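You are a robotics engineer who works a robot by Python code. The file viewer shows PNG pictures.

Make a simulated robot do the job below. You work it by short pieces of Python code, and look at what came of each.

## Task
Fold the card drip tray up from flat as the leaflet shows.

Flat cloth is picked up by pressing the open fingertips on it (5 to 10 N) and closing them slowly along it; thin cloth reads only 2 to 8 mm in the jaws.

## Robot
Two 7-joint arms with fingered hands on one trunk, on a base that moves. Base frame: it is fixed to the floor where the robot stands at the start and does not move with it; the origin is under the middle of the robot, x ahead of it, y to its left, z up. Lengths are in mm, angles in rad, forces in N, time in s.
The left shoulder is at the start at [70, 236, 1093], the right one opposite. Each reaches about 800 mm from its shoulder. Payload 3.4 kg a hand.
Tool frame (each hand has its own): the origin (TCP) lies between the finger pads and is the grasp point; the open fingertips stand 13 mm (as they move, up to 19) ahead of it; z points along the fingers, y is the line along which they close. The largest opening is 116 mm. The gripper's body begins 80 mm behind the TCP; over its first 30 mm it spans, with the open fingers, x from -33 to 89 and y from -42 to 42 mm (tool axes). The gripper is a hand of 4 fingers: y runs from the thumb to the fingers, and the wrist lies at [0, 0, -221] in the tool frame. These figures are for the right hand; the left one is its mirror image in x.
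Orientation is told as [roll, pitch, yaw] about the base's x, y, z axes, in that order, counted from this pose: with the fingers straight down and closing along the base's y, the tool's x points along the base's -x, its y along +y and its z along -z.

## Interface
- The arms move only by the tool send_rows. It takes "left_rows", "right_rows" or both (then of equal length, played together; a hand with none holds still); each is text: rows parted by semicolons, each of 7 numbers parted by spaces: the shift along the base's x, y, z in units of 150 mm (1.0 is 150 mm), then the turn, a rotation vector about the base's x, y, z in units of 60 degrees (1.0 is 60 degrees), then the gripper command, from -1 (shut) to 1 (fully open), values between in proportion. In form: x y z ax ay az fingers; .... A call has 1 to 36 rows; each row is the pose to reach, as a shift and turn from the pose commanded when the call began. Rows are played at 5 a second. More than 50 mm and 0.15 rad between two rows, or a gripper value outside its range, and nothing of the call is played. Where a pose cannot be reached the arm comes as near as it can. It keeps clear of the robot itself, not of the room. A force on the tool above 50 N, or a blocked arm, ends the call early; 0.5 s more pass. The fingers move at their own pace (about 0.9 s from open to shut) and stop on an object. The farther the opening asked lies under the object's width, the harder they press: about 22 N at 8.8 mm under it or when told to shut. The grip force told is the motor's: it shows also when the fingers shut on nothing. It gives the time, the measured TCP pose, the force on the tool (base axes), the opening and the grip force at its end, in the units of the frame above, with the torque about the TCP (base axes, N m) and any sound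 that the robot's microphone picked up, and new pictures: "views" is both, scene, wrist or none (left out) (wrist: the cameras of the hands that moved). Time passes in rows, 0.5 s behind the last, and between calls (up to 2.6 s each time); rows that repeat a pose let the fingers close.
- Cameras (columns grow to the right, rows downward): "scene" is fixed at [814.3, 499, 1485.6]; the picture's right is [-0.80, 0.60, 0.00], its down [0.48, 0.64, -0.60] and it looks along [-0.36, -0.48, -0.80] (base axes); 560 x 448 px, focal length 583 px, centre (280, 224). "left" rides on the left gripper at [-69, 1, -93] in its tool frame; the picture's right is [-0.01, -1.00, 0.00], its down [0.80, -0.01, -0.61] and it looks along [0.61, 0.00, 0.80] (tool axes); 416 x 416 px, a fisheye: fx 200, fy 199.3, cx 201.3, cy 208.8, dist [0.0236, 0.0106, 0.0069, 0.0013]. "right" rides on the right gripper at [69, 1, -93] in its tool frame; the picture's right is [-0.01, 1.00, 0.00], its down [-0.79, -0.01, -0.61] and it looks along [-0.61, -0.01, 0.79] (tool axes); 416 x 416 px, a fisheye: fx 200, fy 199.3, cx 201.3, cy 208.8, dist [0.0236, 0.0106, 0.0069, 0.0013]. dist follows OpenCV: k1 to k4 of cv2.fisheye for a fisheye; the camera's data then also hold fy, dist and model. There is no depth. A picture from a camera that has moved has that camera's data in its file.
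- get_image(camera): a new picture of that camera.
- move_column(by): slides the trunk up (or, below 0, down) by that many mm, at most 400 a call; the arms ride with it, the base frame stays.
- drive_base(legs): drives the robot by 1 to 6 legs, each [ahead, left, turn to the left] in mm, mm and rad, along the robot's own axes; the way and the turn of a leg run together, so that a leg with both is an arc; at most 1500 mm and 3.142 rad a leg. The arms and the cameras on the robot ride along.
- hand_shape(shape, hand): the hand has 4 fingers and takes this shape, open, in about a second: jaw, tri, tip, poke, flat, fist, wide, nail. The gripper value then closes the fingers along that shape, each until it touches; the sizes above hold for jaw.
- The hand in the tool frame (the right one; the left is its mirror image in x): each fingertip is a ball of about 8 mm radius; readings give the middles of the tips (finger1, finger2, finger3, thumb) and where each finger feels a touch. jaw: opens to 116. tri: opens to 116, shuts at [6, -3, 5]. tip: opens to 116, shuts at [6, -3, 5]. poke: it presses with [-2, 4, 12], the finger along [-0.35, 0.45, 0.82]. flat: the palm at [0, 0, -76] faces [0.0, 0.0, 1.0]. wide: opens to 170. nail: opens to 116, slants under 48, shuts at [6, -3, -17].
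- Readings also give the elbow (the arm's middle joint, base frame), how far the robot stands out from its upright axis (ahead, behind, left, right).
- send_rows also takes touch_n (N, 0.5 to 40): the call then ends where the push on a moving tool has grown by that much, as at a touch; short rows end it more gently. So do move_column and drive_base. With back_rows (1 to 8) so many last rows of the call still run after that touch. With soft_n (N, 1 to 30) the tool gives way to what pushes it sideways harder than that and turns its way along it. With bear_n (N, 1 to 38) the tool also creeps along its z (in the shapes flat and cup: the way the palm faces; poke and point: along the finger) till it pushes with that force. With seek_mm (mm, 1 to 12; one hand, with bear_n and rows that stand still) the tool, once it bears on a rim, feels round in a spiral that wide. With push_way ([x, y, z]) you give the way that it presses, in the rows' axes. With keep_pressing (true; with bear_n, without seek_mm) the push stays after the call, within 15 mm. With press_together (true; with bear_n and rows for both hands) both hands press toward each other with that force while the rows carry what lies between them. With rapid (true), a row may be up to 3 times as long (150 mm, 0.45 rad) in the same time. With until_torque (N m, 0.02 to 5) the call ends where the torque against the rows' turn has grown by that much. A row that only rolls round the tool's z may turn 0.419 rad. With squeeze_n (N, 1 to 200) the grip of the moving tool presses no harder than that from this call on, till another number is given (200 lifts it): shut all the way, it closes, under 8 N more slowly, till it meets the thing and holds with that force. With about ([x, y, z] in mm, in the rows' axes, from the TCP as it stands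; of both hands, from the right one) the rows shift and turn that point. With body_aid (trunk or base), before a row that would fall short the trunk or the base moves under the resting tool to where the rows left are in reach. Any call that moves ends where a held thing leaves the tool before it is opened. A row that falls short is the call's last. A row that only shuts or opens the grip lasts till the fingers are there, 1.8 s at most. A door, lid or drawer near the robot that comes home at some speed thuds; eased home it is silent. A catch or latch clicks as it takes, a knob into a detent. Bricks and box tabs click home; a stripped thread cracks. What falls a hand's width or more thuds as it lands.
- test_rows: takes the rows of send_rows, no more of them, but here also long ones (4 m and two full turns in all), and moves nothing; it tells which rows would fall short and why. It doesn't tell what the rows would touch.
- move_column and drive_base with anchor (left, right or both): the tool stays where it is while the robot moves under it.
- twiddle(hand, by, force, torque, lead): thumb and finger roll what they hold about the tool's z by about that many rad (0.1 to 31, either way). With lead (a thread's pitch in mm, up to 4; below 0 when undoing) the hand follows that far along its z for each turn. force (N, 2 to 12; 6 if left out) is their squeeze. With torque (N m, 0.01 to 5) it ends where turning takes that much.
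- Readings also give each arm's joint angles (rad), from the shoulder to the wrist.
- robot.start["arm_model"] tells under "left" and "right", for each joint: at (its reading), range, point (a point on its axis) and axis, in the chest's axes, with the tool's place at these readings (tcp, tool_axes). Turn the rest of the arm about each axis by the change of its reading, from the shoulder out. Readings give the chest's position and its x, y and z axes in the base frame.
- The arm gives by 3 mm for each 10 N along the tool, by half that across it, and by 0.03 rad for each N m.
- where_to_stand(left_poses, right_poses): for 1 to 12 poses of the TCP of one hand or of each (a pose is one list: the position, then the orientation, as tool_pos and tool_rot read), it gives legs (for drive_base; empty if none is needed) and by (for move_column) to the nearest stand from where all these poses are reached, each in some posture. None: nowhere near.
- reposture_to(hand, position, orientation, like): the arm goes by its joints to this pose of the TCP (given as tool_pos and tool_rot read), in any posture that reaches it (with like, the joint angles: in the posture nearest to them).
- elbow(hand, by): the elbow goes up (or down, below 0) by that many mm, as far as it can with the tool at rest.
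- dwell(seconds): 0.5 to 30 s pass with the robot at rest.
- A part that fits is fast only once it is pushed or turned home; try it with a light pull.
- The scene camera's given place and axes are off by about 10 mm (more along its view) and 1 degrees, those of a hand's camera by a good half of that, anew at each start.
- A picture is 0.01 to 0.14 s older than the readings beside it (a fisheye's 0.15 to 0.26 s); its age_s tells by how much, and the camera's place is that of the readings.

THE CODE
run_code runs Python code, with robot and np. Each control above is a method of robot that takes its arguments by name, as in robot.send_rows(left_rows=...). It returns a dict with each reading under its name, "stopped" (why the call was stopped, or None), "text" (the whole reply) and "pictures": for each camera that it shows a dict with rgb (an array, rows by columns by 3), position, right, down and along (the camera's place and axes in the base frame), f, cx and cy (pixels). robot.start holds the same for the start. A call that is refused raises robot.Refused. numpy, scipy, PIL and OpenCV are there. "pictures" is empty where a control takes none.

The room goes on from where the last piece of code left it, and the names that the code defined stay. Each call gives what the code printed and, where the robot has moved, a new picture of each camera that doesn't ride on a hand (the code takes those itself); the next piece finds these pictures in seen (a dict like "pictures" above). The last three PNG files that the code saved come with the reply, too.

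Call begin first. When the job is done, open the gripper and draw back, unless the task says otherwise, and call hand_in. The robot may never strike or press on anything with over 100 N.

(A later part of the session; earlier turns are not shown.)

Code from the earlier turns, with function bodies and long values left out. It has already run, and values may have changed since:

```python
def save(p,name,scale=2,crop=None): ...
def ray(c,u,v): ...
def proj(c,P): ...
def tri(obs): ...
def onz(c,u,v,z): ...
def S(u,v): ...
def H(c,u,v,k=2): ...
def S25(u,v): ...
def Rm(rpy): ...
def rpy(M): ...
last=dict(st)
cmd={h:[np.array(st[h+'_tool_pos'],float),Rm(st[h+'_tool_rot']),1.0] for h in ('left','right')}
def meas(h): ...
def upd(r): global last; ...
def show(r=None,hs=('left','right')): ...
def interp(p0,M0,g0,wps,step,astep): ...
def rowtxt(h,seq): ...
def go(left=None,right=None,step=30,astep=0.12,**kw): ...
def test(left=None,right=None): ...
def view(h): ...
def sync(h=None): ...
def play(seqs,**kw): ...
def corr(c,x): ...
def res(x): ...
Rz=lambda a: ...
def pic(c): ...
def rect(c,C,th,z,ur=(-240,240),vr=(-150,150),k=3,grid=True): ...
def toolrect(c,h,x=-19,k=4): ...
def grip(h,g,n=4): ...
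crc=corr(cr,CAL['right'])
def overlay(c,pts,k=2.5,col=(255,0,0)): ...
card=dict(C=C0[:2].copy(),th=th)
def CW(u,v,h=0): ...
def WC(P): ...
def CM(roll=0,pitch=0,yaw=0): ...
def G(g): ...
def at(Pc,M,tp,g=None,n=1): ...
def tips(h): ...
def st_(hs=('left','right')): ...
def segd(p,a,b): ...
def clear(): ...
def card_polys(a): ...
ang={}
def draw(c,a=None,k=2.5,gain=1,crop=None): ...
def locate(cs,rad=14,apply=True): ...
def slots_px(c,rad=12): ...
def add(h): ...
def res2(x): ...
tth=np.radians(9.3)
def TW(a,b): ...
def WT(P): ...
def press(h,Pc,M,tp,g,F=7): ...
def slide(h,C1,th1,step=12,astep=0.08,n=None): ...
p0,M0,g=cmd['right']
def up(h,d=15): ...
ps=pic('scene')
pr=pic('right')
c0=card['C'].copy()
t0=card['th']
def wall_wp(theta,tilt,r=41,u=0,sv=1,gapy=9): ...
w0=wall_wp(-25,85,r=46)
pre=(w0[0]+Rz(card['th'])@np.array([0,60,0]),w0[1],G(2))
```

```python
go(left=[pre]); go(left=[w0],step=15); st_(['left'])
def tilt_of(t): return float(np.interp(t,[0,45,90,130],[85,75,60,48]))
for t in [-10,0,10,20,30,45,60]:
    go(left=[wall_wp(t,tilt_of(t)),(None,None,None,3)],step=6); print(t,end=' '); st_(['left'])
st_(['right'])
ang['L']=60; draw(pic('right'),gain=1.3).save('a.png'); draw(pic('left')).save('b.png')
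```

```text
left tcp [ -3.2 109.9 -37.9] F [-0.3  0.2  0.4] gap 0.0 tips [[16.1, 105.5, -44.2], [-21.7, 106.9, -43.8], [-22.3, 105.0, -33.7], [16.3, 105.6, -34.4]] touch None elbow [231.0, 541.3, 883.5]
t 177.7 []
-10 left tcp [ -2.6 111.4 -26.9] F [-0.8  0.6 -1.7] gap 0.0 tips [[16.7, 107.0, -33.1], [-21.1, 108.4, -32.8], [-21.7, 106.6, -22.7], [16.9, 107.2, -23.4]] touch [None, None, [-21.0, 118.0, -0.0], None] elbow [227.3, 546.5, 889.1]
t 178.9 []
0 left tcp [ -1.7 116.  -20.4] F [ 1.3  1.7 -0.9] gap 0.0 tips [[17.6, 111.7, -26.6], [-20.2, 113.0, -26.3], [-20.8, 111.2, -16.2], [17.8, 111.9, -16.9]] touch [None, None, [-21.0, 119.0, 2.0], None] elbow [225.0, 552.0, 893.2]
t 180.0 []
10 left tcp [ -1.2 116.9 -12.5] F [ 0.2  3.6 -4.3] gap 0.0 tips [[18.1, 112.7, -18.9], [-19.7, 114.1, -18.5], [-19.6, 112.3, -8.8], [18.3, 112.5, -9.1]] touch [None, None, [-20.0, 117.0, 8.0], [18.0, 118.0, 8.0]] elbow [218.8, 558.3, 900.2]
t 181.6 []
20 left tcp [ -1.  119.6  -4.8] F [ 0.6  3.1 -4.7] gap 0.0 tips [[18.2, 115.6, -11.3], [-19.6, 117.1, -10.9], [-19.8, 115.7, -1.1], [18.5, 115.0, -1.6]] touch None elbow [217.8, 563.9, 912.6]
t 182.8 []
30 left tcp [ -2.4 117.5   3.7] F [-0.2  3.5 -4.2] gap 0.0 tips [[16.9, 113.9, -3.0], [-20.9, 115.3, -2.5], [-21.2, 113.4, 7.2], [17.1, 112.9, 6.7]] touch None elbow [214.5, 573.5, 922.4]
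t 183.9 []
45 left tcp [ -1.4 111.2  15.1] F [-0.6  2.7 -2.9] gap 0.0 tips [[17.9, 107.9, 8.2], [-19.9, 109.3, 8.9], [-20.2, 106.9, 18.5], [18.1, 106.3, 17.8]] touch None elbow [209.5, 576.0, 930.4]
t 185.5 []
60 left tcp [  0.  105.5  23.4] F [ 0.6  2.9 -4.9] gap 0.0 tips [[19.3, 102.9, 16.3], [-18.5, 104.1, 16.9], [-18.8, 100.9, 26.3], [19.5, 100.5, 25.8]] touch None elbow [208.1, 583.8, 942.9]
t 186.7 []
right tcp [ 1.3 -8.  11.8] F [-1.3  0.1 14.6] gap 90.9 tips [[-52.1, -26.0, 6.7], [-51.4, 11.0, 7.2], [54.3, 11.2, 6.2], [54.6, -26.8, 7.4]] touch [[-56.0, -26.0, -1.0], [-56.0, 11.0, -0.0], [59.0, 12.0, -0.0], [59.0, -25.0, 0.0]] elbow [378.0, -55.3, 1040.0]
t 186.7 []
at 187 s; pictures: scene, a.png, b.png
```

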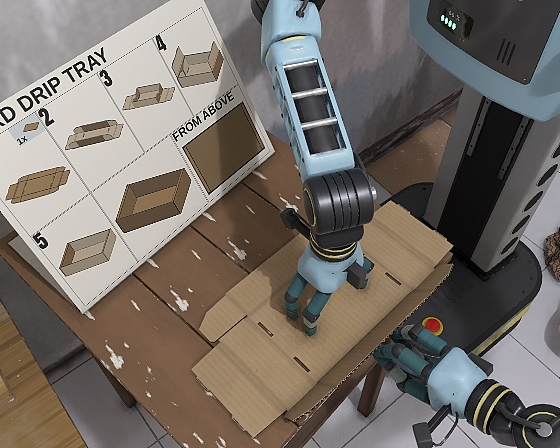

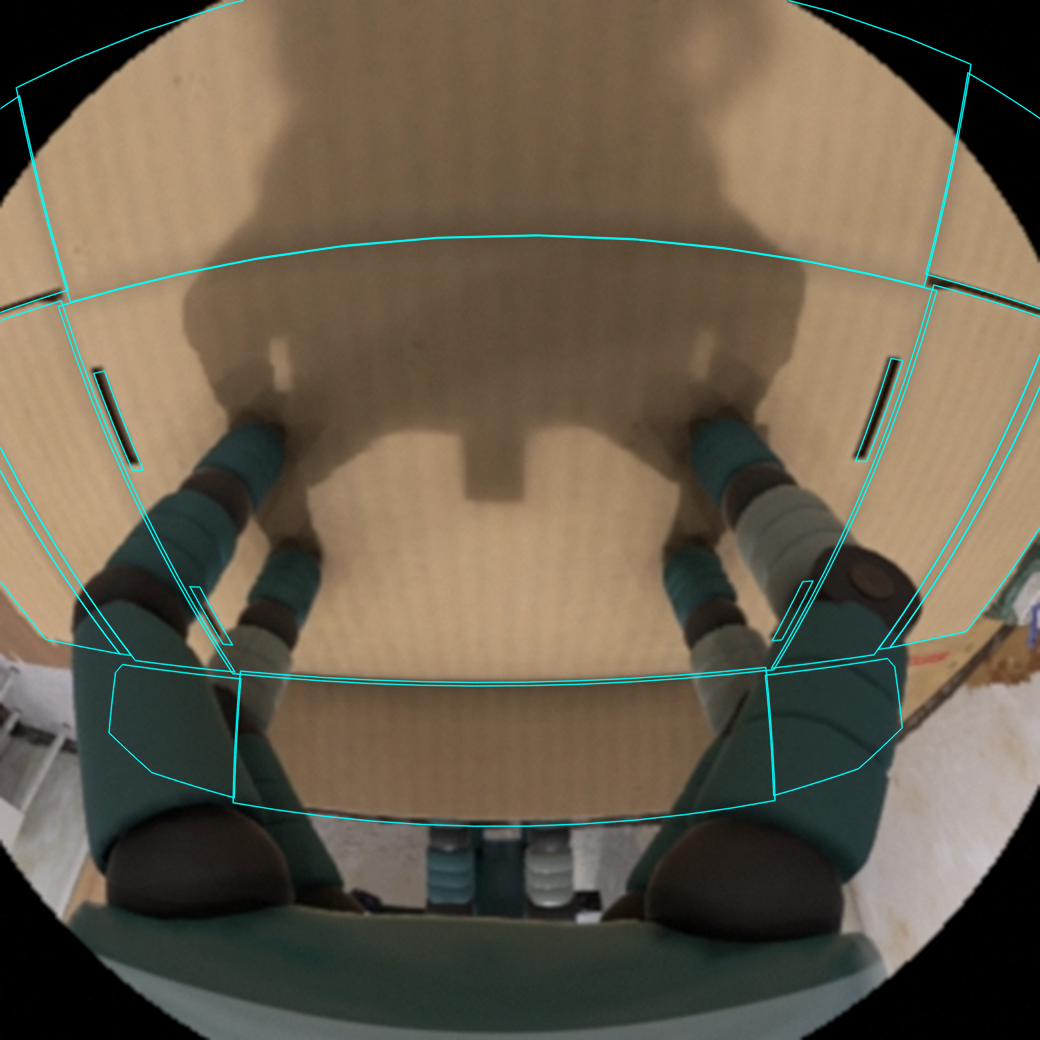

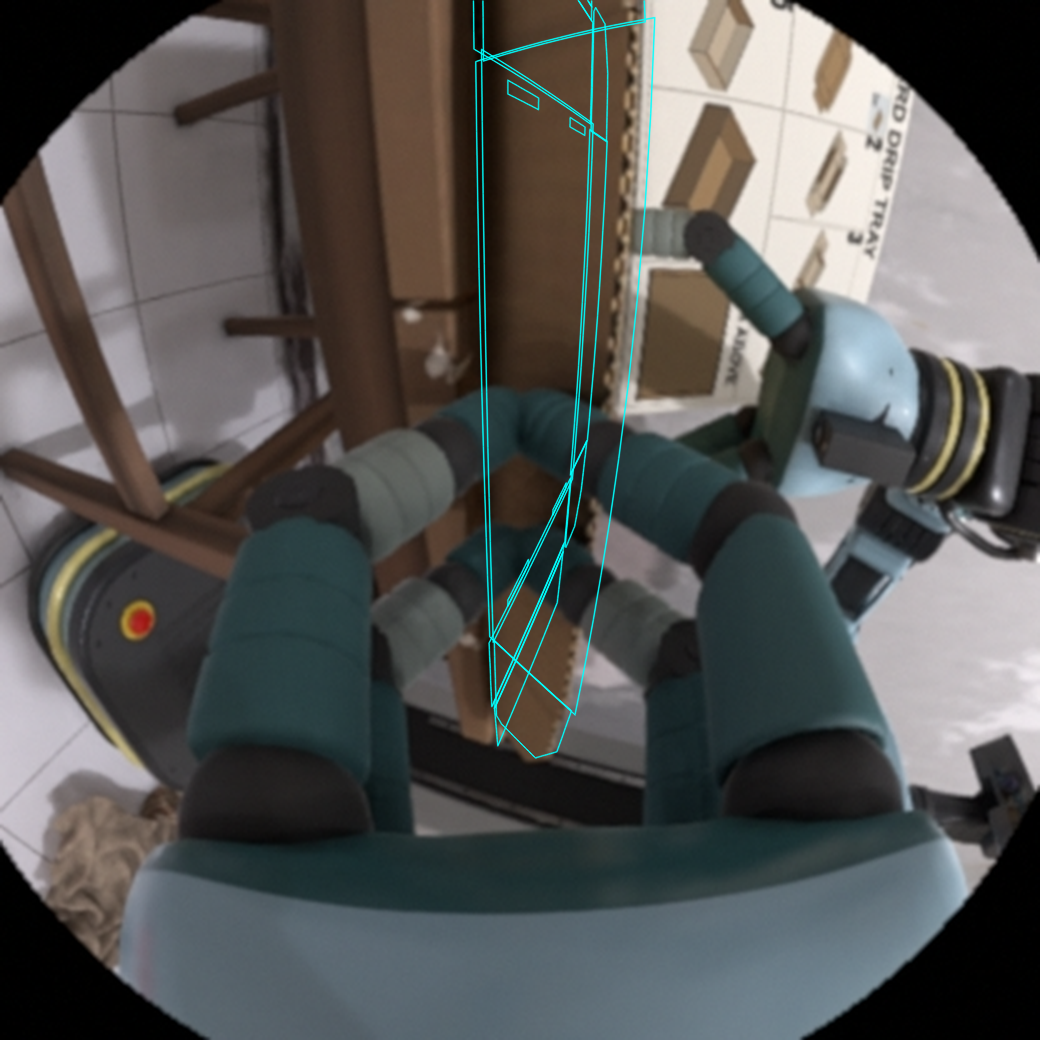

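```python
def wall_wp(theta,tilt,r=41,u=0,sv=1,gapy=5.5):
    t=np.radians(theta); upv=np.array([0,sv*np.cos(t),np.sin(t)]); n=np.array([0,-sv*np.sin(t),np.cos(t)])
    M=CM(roll=-sv*tilt); Mc=Rz(-card['th'])@M
    w=np.tanh(3*(Mc[:,1]@n)); tp=np.array([0,gapy*w,5])
    extra=gapy*(abs(Mc[:,1]@n)-w*(Mc[:,1]@n))
    Pc=np.array([u,sv*69.5,-1.5])+upv*r-n*(9.5+extra)
    return at(Pc,M,tp,G(2))
for t in [75,90,105,115]:
    go(left=[wall_wp(t,tilt_of(t)),(None,None,None,3)],step=5); print(t,end=' '); st_(['left'])
pa=pic('right'); pb=pic('left'); locate([pa],rad=8)
ang['L']=115; draw(pb).save('a.png')
for t in [105,95,85,75,60]:
    go(left=[wall_wp(t,tilt_of(t)),(None,None,None,3)],step=5); print(t,end=' '); st_(['left'])
ang['L']=90; draw(pic('left')).save('b.png'); draw(pic('scene'),k=4,crop=(170,180,480,448)).save('c.png')
```

```text
75 left tcp [ 0.5 96.  33.4] F [ 0.2  3.5 -3.7] gap 0.0 tips [[19.8, 94.0, 26.2], [-18.0, 95.2, 26.7], [-18.3, 91.1, 35.8], [20.0, 90.8, 35.4]] touch None elbow [205.6, 587.5, 954.9]
t 188.4 []
90 left tcp [ 0.1 85.5 38.4] F [ 1.8  4.8 -2.1] gap 0.0 tips [[19.5, 84.2, 31.0], [-18.3, 85.3, 31.8], [-18.7, 80.5, 40.4], [19.6, 80.2, 39.8]] touch None elbow [210.7, 588.0, 965.5]
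t 190.0 []
105 left tcp [-0.7 75.2 41.1] F [ 0.2  5.6 -1.6] gap 0.0 tips [[18.6, 74.4, 33.5], [-19.2, 75.4, 34.5], [-19.5, 70.0, 42.8], [18.1, 70.2, 41.7]] touch None elbow [213.7, 585.7, 969.3]
t 191.5 []
115 left tcp [-1.1 67.2 42.5] F [0.4 4.5 0.4] gap 0.0 tips [[18.3, 66.8, 35.0], [-19.5, 67.8, 35.9], [-19.9, 61.9, 43.8], [17.7, 62.1, 42.9]] touch None elbow [219.9, 586.2, 969.2]
t 193.0 []
locate n 2 shift [-0.5 -0.8] turn 0.0 res 1.2
[515.5 215. ] 6.28
105 left tcp [ 0.4 75.1 41. ] F [0.5 2.5 1.1] gap 0.0 tips [[19.7, 74.4, 33.5], [-18.1, 75.5, 34.3], [-18.0, 70.1, 41.8], [19.6, 69.5, 41.9]] touch None elbow [214.2, 587.1, 965.3]
t 194.4 []
95 left tcp [-1.  82.3 40.4] F [-0.6  2.2  0.2] gap 0.0 tips [[18.3, 81.2, 32.9], [-19.5, 82.4, 33.8], [-19.4, 77.4, 41.5], [18.2, 76.8, 41.6]] touch None elbow [210.0, 590.7, 962.6]
t 195.9 []
85 left tcp [-0.7 88.1 37.3] F [-0.1  1.  -0.3] gap 0.0 tips [[18.6, 86.7, 29.8], [-19.2, 87.6, 30.8], [-19.0, 83.1, 38.8], [18.6, 82.8, 38.7]] touch None elbow [208.0, 589.7, 958.6]
t 197.4 []
75 left tcp [ 0.3 94.3 32.8] F [ 0.4 -0.3 -0.1] gap 0.0 tips [[19.6, 92.4, 25.5], [-18.2, 93.4, 26.2], [-18.1, 89.3, 34.4], [19.5, 89.0, 34.7]] touch None elbow [206.1, 589.4, 955.4]
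t 198.6 []
60 left tcp [ -1.1 105.   25.1] F [ 0.1 -0.3  0. ] gap 0.0 tips [[18.2, 102.5, 18.0], [-19.6, 103.6, 18.6], [-19.5, 100.2, 27.2], [18.1, 99.9, 27.4]] touch None elbow [208.7, 582.9, 950.2]
t 200.2 []
at 200 s; pictures: scene, a.png, b.png, c.png
```

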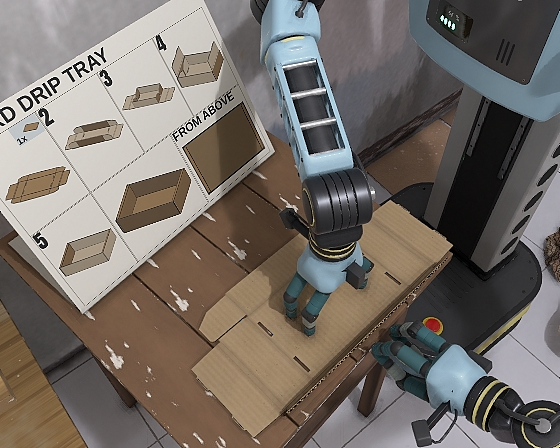

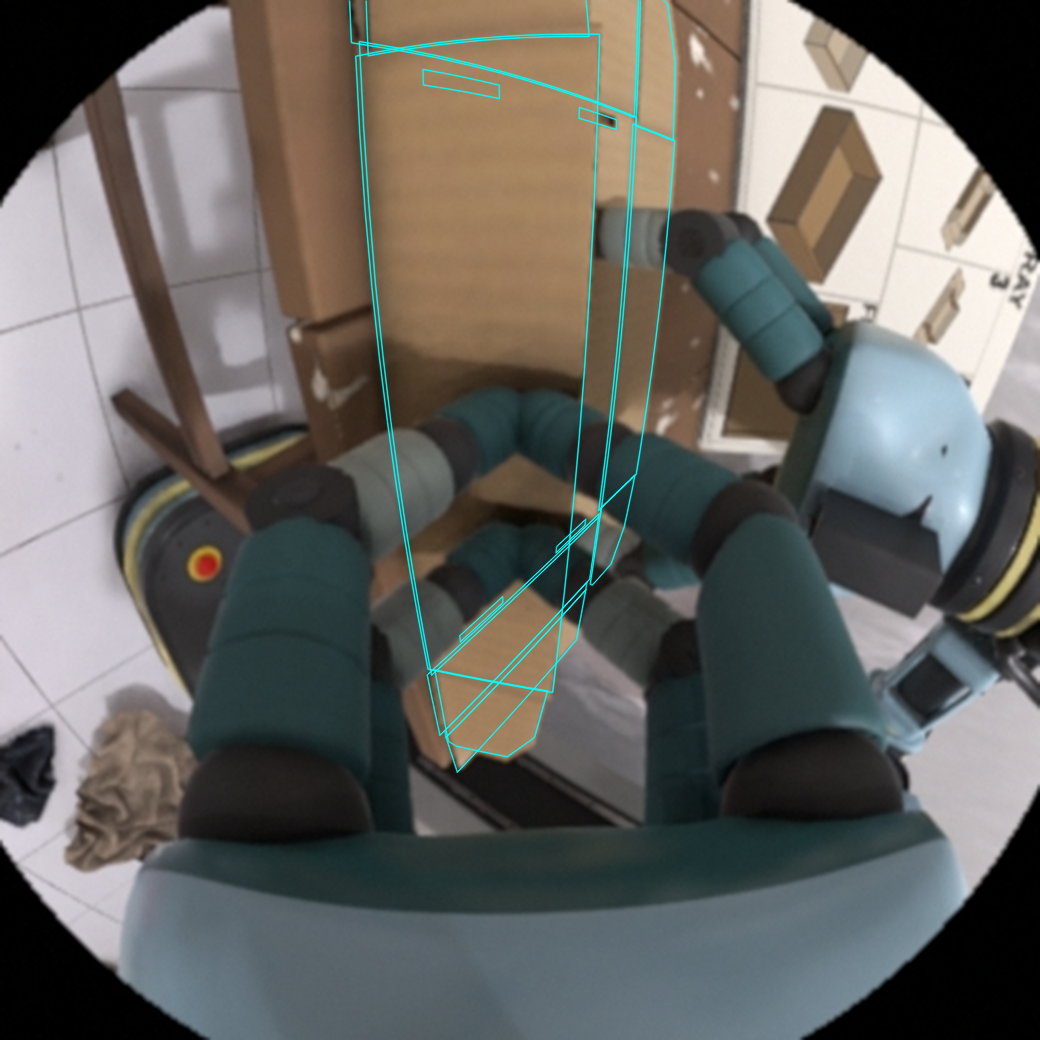

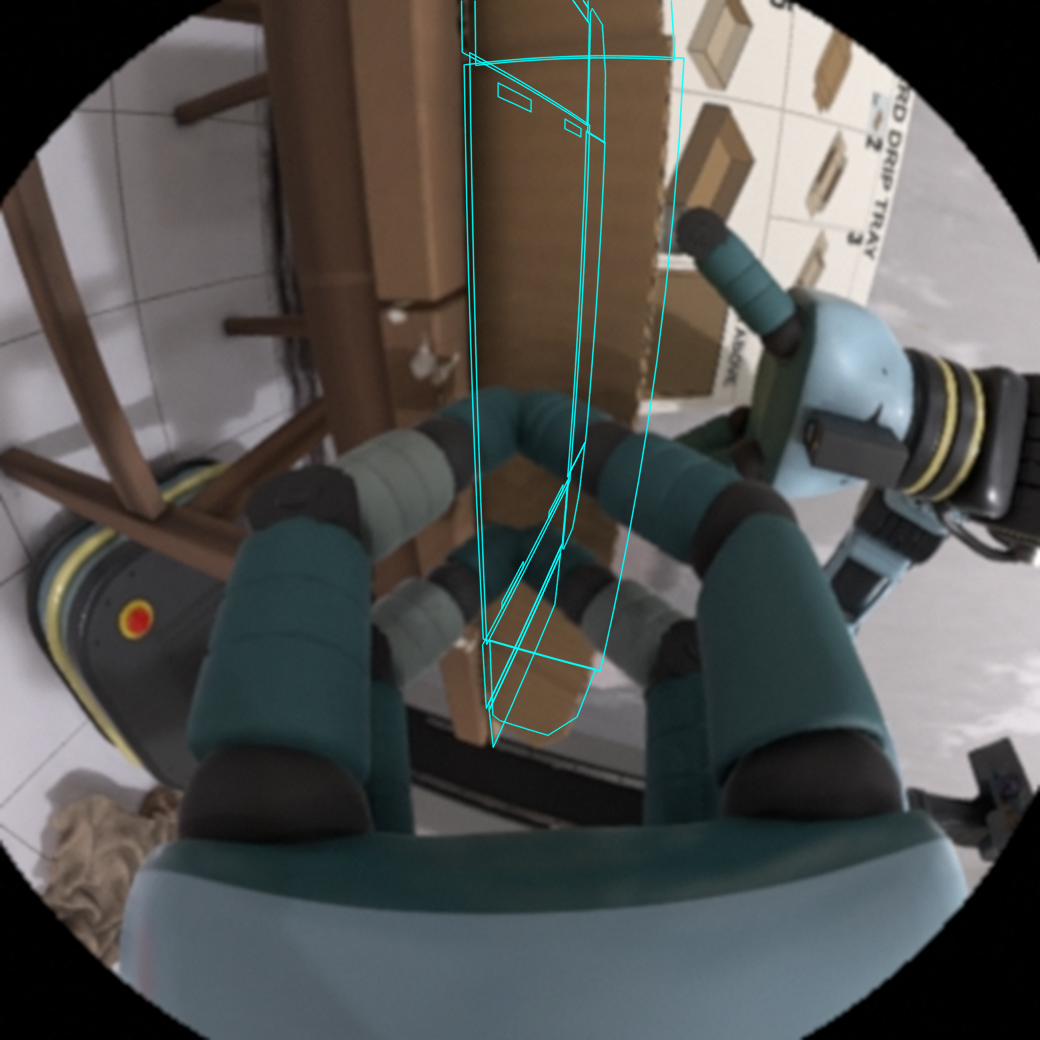

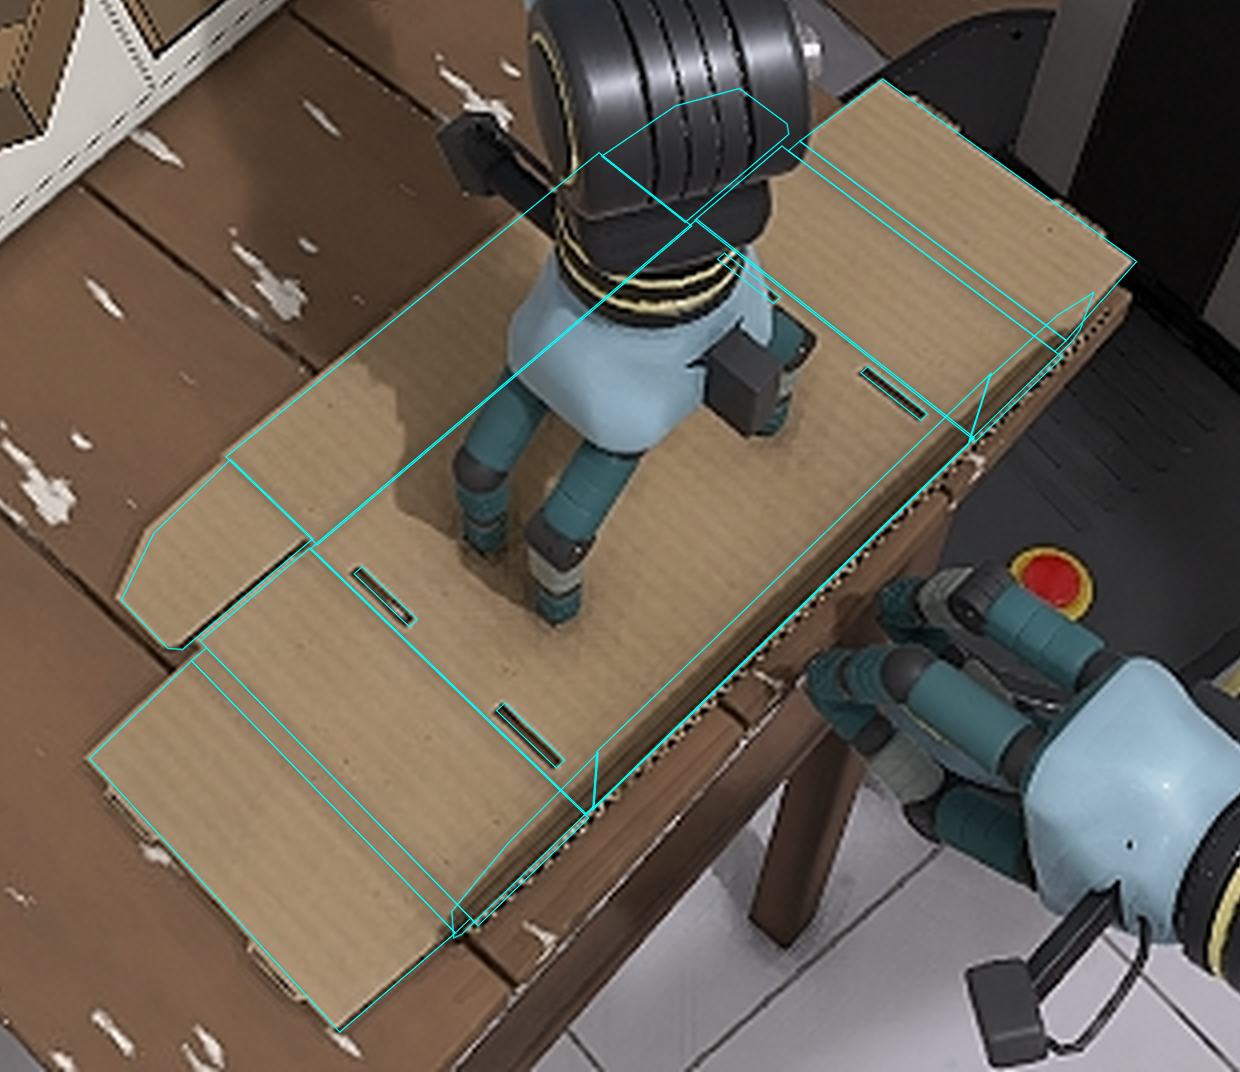

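```python
def tilt_of(t): return float(np.interp(t,[0,45,90,130],[85,78,66,60]))
go(left=[wall_wp(t,tilt_of(t)) for t in (75,90,105,115,125,133)]+[(None,None,None,6)],step=5); st_()
pb=pic('left'); ang['L']=133; draw(pb).save('a.png')
go(left=[wall_wp(t,tilt_of(t)) for t in (120,105,90,75,60)]+[(None,None,None,3)],step=6)
upd(robot.dwell(seconds=3))
ang['L']=90; draw(pic('left')).save('b.png'); draw(pic('scene'),k=4,crop=(170,180,480,448)).save('c.png')
```

```text
left tcp [-1.1 52.6 42.4] F [-0.7  5.8  3. ] gap 0.0 tips [[18.3, 51.3, 34.9], [-19.5, 52.3, 35.8], [-19.4, 47.5, 43.6], [18.2, 47.2, 43.7]] touch None elbow [220.4, 580.2, 958.5]
right tcp [ 1.  -8.1 11.2] F [ 0.2 -3.  13.7] gap 89.8 tips [[-51.9, -26.3, 7.3], [-51.8, 10.6, 6.5], [53.9, 10.5, 6.9], [53.9, -26.6, 5.8]] touch [None, [-58.0, 10.0, -1.0], [57.0, 10.0, -0.0], [58.0, -27.0, -1.0]] elbow [380.1, -56.6, 1041.6]
t 204.5 []
at 211 s; pictures: scene, a.png, b.png, c.png
```

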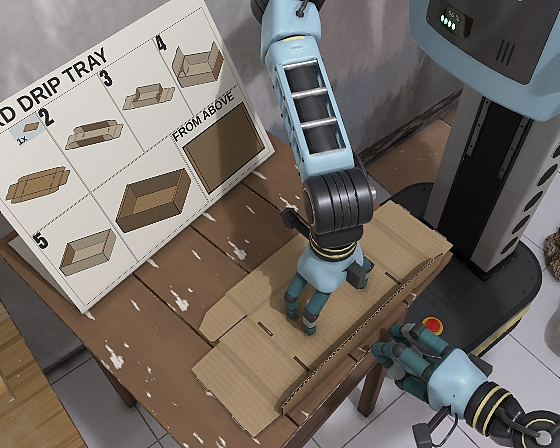

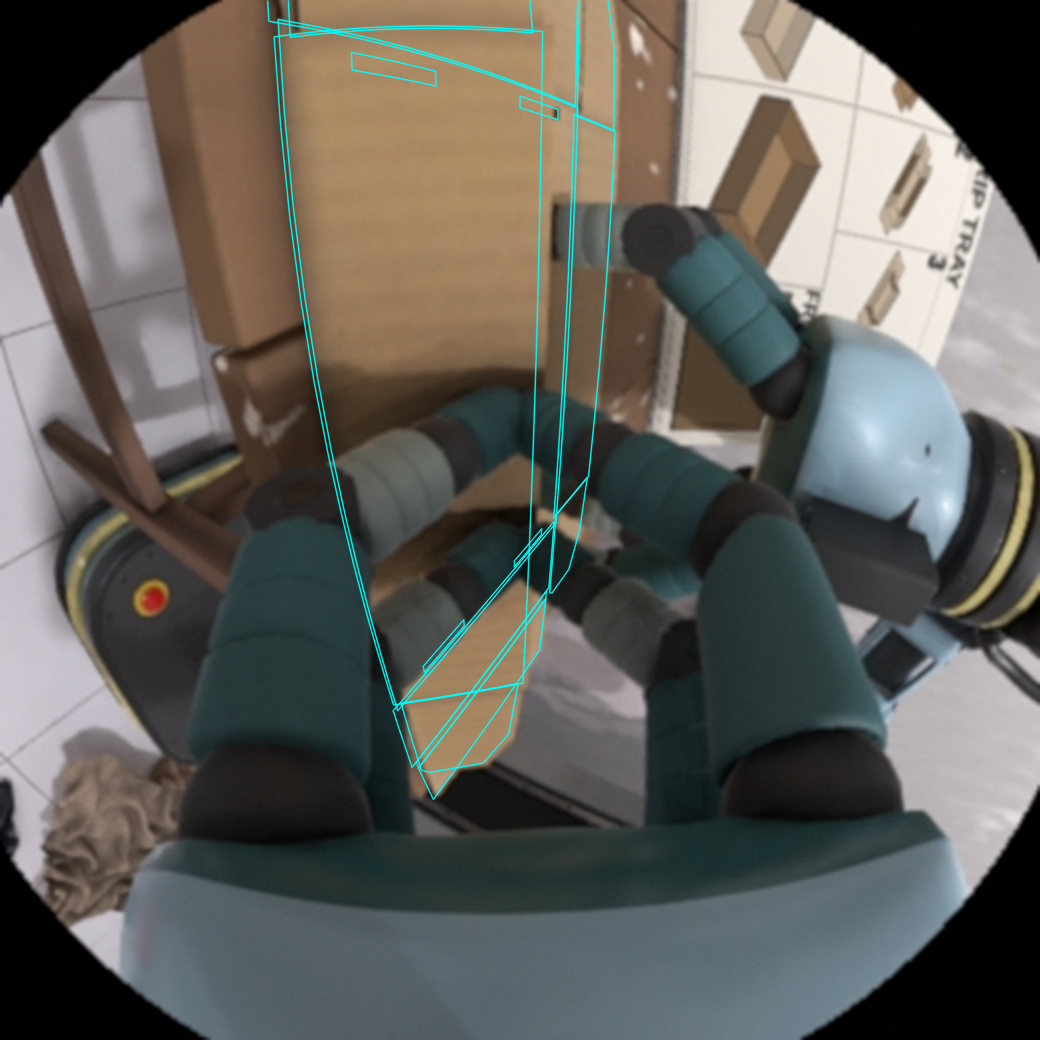

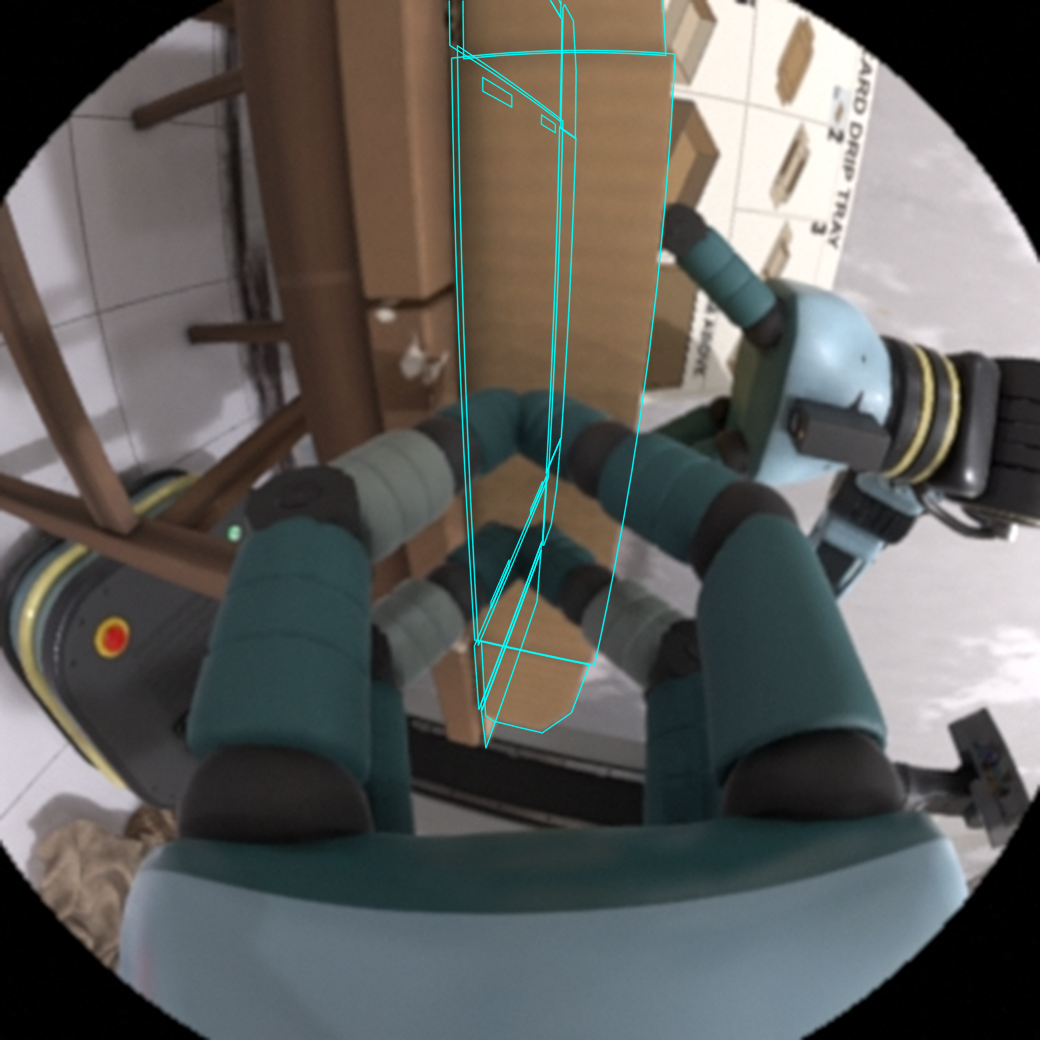

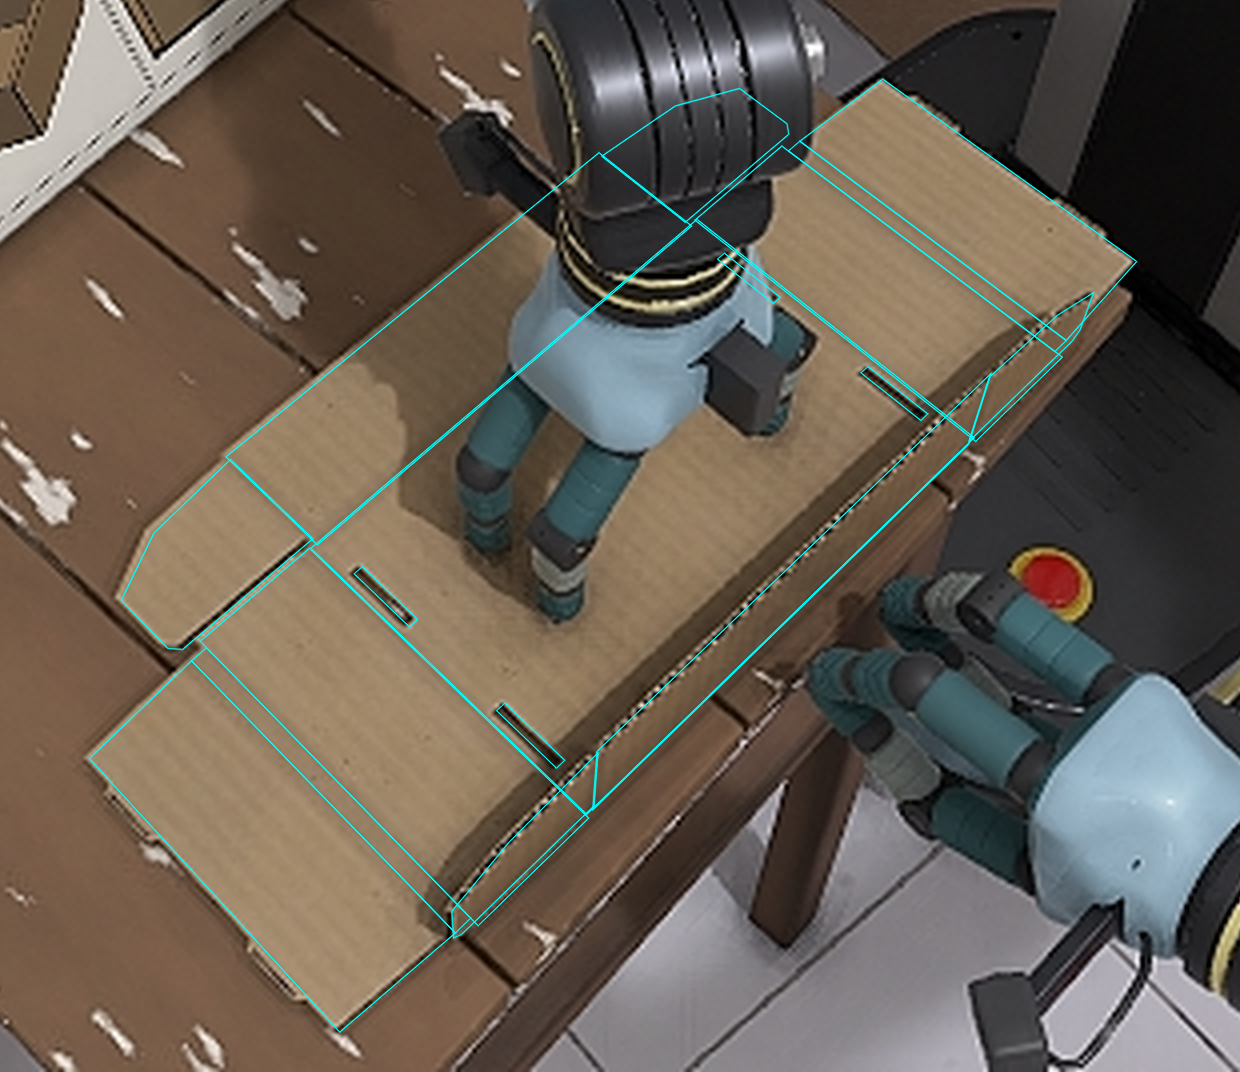

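```python
def park_right():
    go(right=[([400,-10,930],Rm([0,0,0.8]),G(90))]); print('clear',clear(),last['right_elbow'])
up('right',110); park_right()
go(left=[at((0,150,90),CM(roll=-50),(0,0,5),G(30)),at((0,69.5,90),CM(),(0,0,5),G(30))])
locate([pic('scene'),pic('left')],rad=8)
go(left=[at((0,69.5,32),CM(),(0,0,5),G(30))],step=15)
go(left=[(None,None,G(10),2),(None,None,-1,1),(None,None,None,5)],squeeze_n=10); st_(['left']); print(last['left_grip_force'])
draw(pic('left')).save('a.png')
p0,M0,g=cmd['left']; c=np.r_[card['C'],0]
print(test(left=[(c+Rz(a)@(p0-c),Rz(a)@M0) for a in np.linspace(0.4,np.pi+0.05,8)]))
```

```text
clear 201 [289.0, -298.7, 1163.7]
locate n 2 shift [ 0.2 -2. ] turn 0.0 res 0.8
[516. 213.] 6.28
left tcp [-0.4 71.2 36.3] F [-0.6  0.8  0.8] gap 0.0 tips [[18.5, 79.8, 32.2], [-18.6, 77.9, 31.7], [-19.5, 64.2, 32.3], [18.4, 65.0, 32.7]] touch [[19.0, 73.0, 32.0], [-19.0, 73.0, 31.0], [-19.0, 71.0, 31.0], [18.0, 70.0, 31.0]] elbow [315.0, 521.0, 985.7]
t 222.6 []
9.8
left hand would fall short: row 8 (row 8: joint 7 at its end (1 is at the shoulder); short by 4.0 mm and 0.367 rad; another posture of the arm reaches the last pose; with body_aid the robot looks for a place from which the rows are in reach)
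left fingertips at the last pose, as now bent (base frame): [[509.0, 132.0, 755.0], [546.0, 139.0, 754.0], [544.0, 153.0, 755.0], [507.0, 146.0, 755.0]]
at 223 s; pictures: scene, a.png
```

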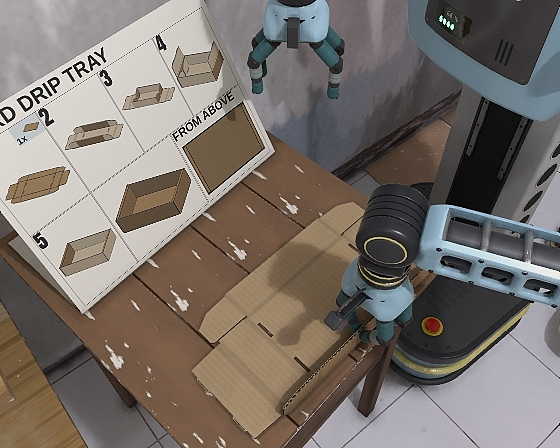

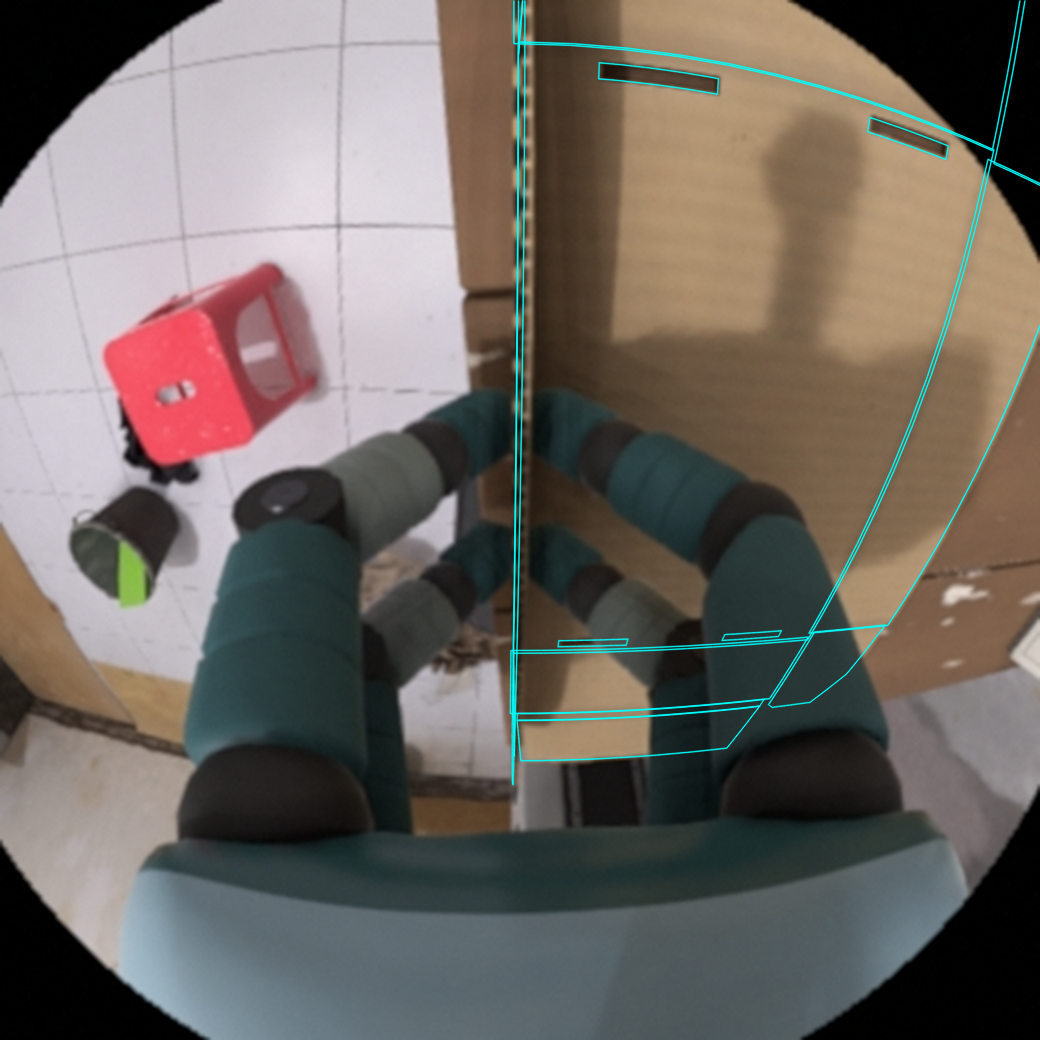

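```python
print('wall',onz(*H(crc,250,50),0),onz(*H(crc,268,195),0))
up('left',4)
t0=card['th']
slide('left',TW(200,-95),t0+np.radians(45),astep=0.06); st_(['left'])
slide('left',TW(200,-100),t0+np.radians(92),astep=0.06); st_(['left'])
up('left',-4)
go(left=[(None,None,G(30),3),(None,None,None,2)]); up('left',60)
ps=pic('scene'); pl=pic('left'); locate([ps,pl]); draw(ps).save('a.png')
```

```text
wall [  42.33174615 -398.74120699    0.        ] [ 434.35526341 -386.06662131    0.        ]
left tcp [-2.5 70.2 41.7] F [-0.3 -1.2  0.1] gap 0.0 tips [[16.5, 78.7, 37.5], [-20.7, 76.9, 37.2], [-21.6, 63.2, 37.8], [17.0, 63.8, 36.7]] touch [[17.0, 73.0, 38.0], [-20.0, 72.0, 37.0], [-22.0, 70.0, 37.0], [15.0, 70.0, 36.0]] elbow [318.4, 513.1, 974.4]
t 227.0 []
left tcp [-2.  69.5 41.6] F [-0.6  0.1  0.7] gap 0.0 tips [[16.9, 78.1, 37.4], [-20.2, 76.2, 37.0], [-21.1, 62.5, 37.7], [17.5, 63.2, 36.7]] touch [[16.0, 72.0, 39.0], [-21.0, 71.0, 36.0], [-21.0, 68.0, 38.0], [17.0, 69.0, 36.0]] elbow [346.7, 470.3, 958.6]
t 230.3 []
locate n 6 shift [-0.1 -0.3] turn 0.0 res 1.4
[526.3 199.2] 98.28
at 235 s; pictures: scene, a.png
```

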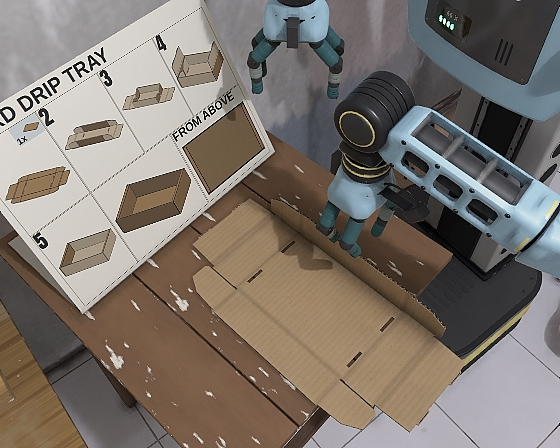

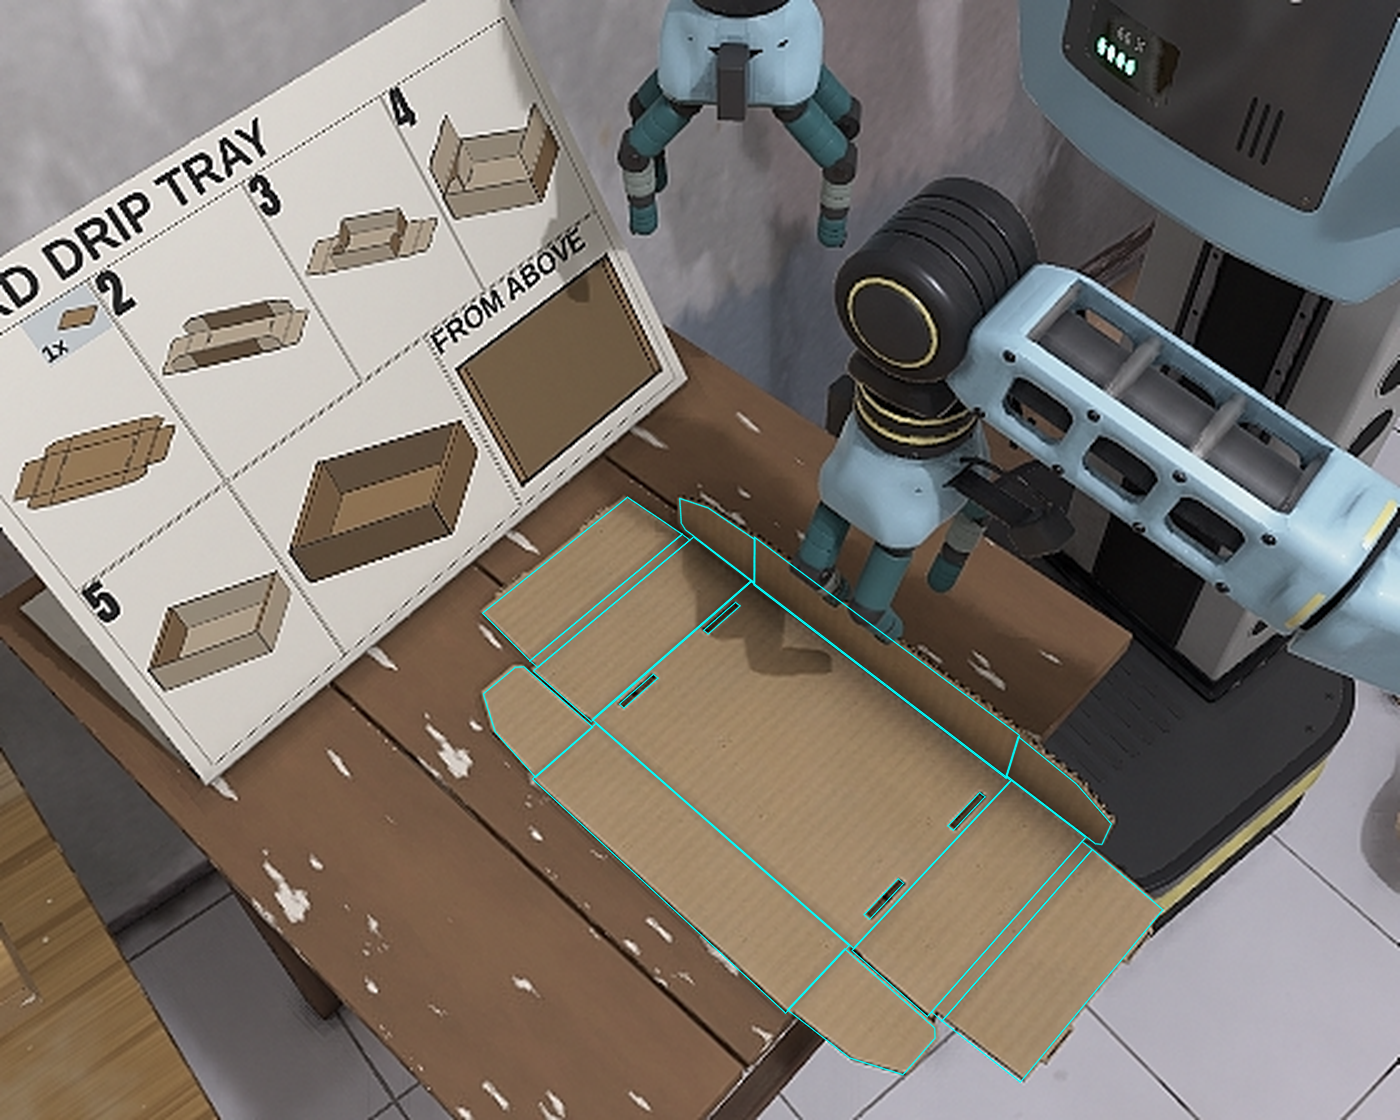

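```python
go(left=[at((0,69.5,95),CM(yaw=y),(0,0,5),G(30)) for y in (-60,-120,-180)]); print(last['left_joint angles'])
go(left=[at((0,69.5,32),CM(yaw=-180),(0,0,5),G(30))],step=15)
go(left=[(None,None,G(10),2),(None,None,-1,1),(None,None,None,5)]); st_(['left']); print(last['left_grip_force'])
up('left',4)
t0=card['th']
slide('left',TW(200,-95),t0+np.radians(45),astep=0.06); st_(['left'])
slide('left',TW(205,-82),tth+np.pi,astep=0.06); st_(['left'])
up('left',-4)
go(left=[(None,None,G(30),3),(None,None,None,2)]); up('left',70)
card['th']-=np.pi; ang={'R':90}
ps=pic('scene'); pl=pic('left'); locate([ps,pl]); draw(ps).save('a.png'); print(WT(card['C']))
```

```text
[1.419, 0.609, -1.363, 1.955, -1.644, 1.728, -1.672]
left tcp [-1.  69.3 37.2] F [1.1 0.4 0.1] gap 1.4 tips [[-20.1, 62.8, 32.5], [18.4, 62.7, 33.1], [18.0, 76.9, 32.9], [-19.6, 76.1, 33.4]] touch [[-20.0, 68.0, 33.0], [19.0, 69.0, 33.0], [19.0, 71.0, 34.0], [-20.0, 71.0, 33.0]] elbow [348.4, 475.8, 974.1]
t 245.3 []
9.9
left tcp [-0.2 70.6 40.6] F [0.5 0.3 0.2] gap 1.4 tips [[-19.3, 64.1, 35.9], [18.6, 63.6, 36.5], [18.8, 78.3, 36.3], [-18.8, 77.4, 36.8]] touch [[-19.0, 70.0, 37.0], [18.0, 69.0, 36.0], [19.0, 73.0, 36.0], [-19.0, 73.0, 36.0]] elbow [365.9, 430.2, 967.3]
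t 249.3 []
left tcp [ 0.9 70.6 40.9] F [0.  0.2 0.2] gap 1.0 tips [[-18.2, 64.1, 36.2], [19.4, 65.1, 37.3], [20.0, 78.1, 36.6], [-17.6, 77.4, 37.1]] touch [[-18.0, 70.0, 37.0], [19.0, 69.0, 37.0], [20.0, 72.0, 37.0], [-18.0, 73.0, 37.0]] elbow [376.5, 406.8, 964.6]
t 253.0 []
locate n 6 shift [-0.2 -0.3] turn -0.38 res 1.3
[527.8 217.5] 8.92
[204.75071966 -82.28460792]
at 257 s; pictures: scene, a.png
```

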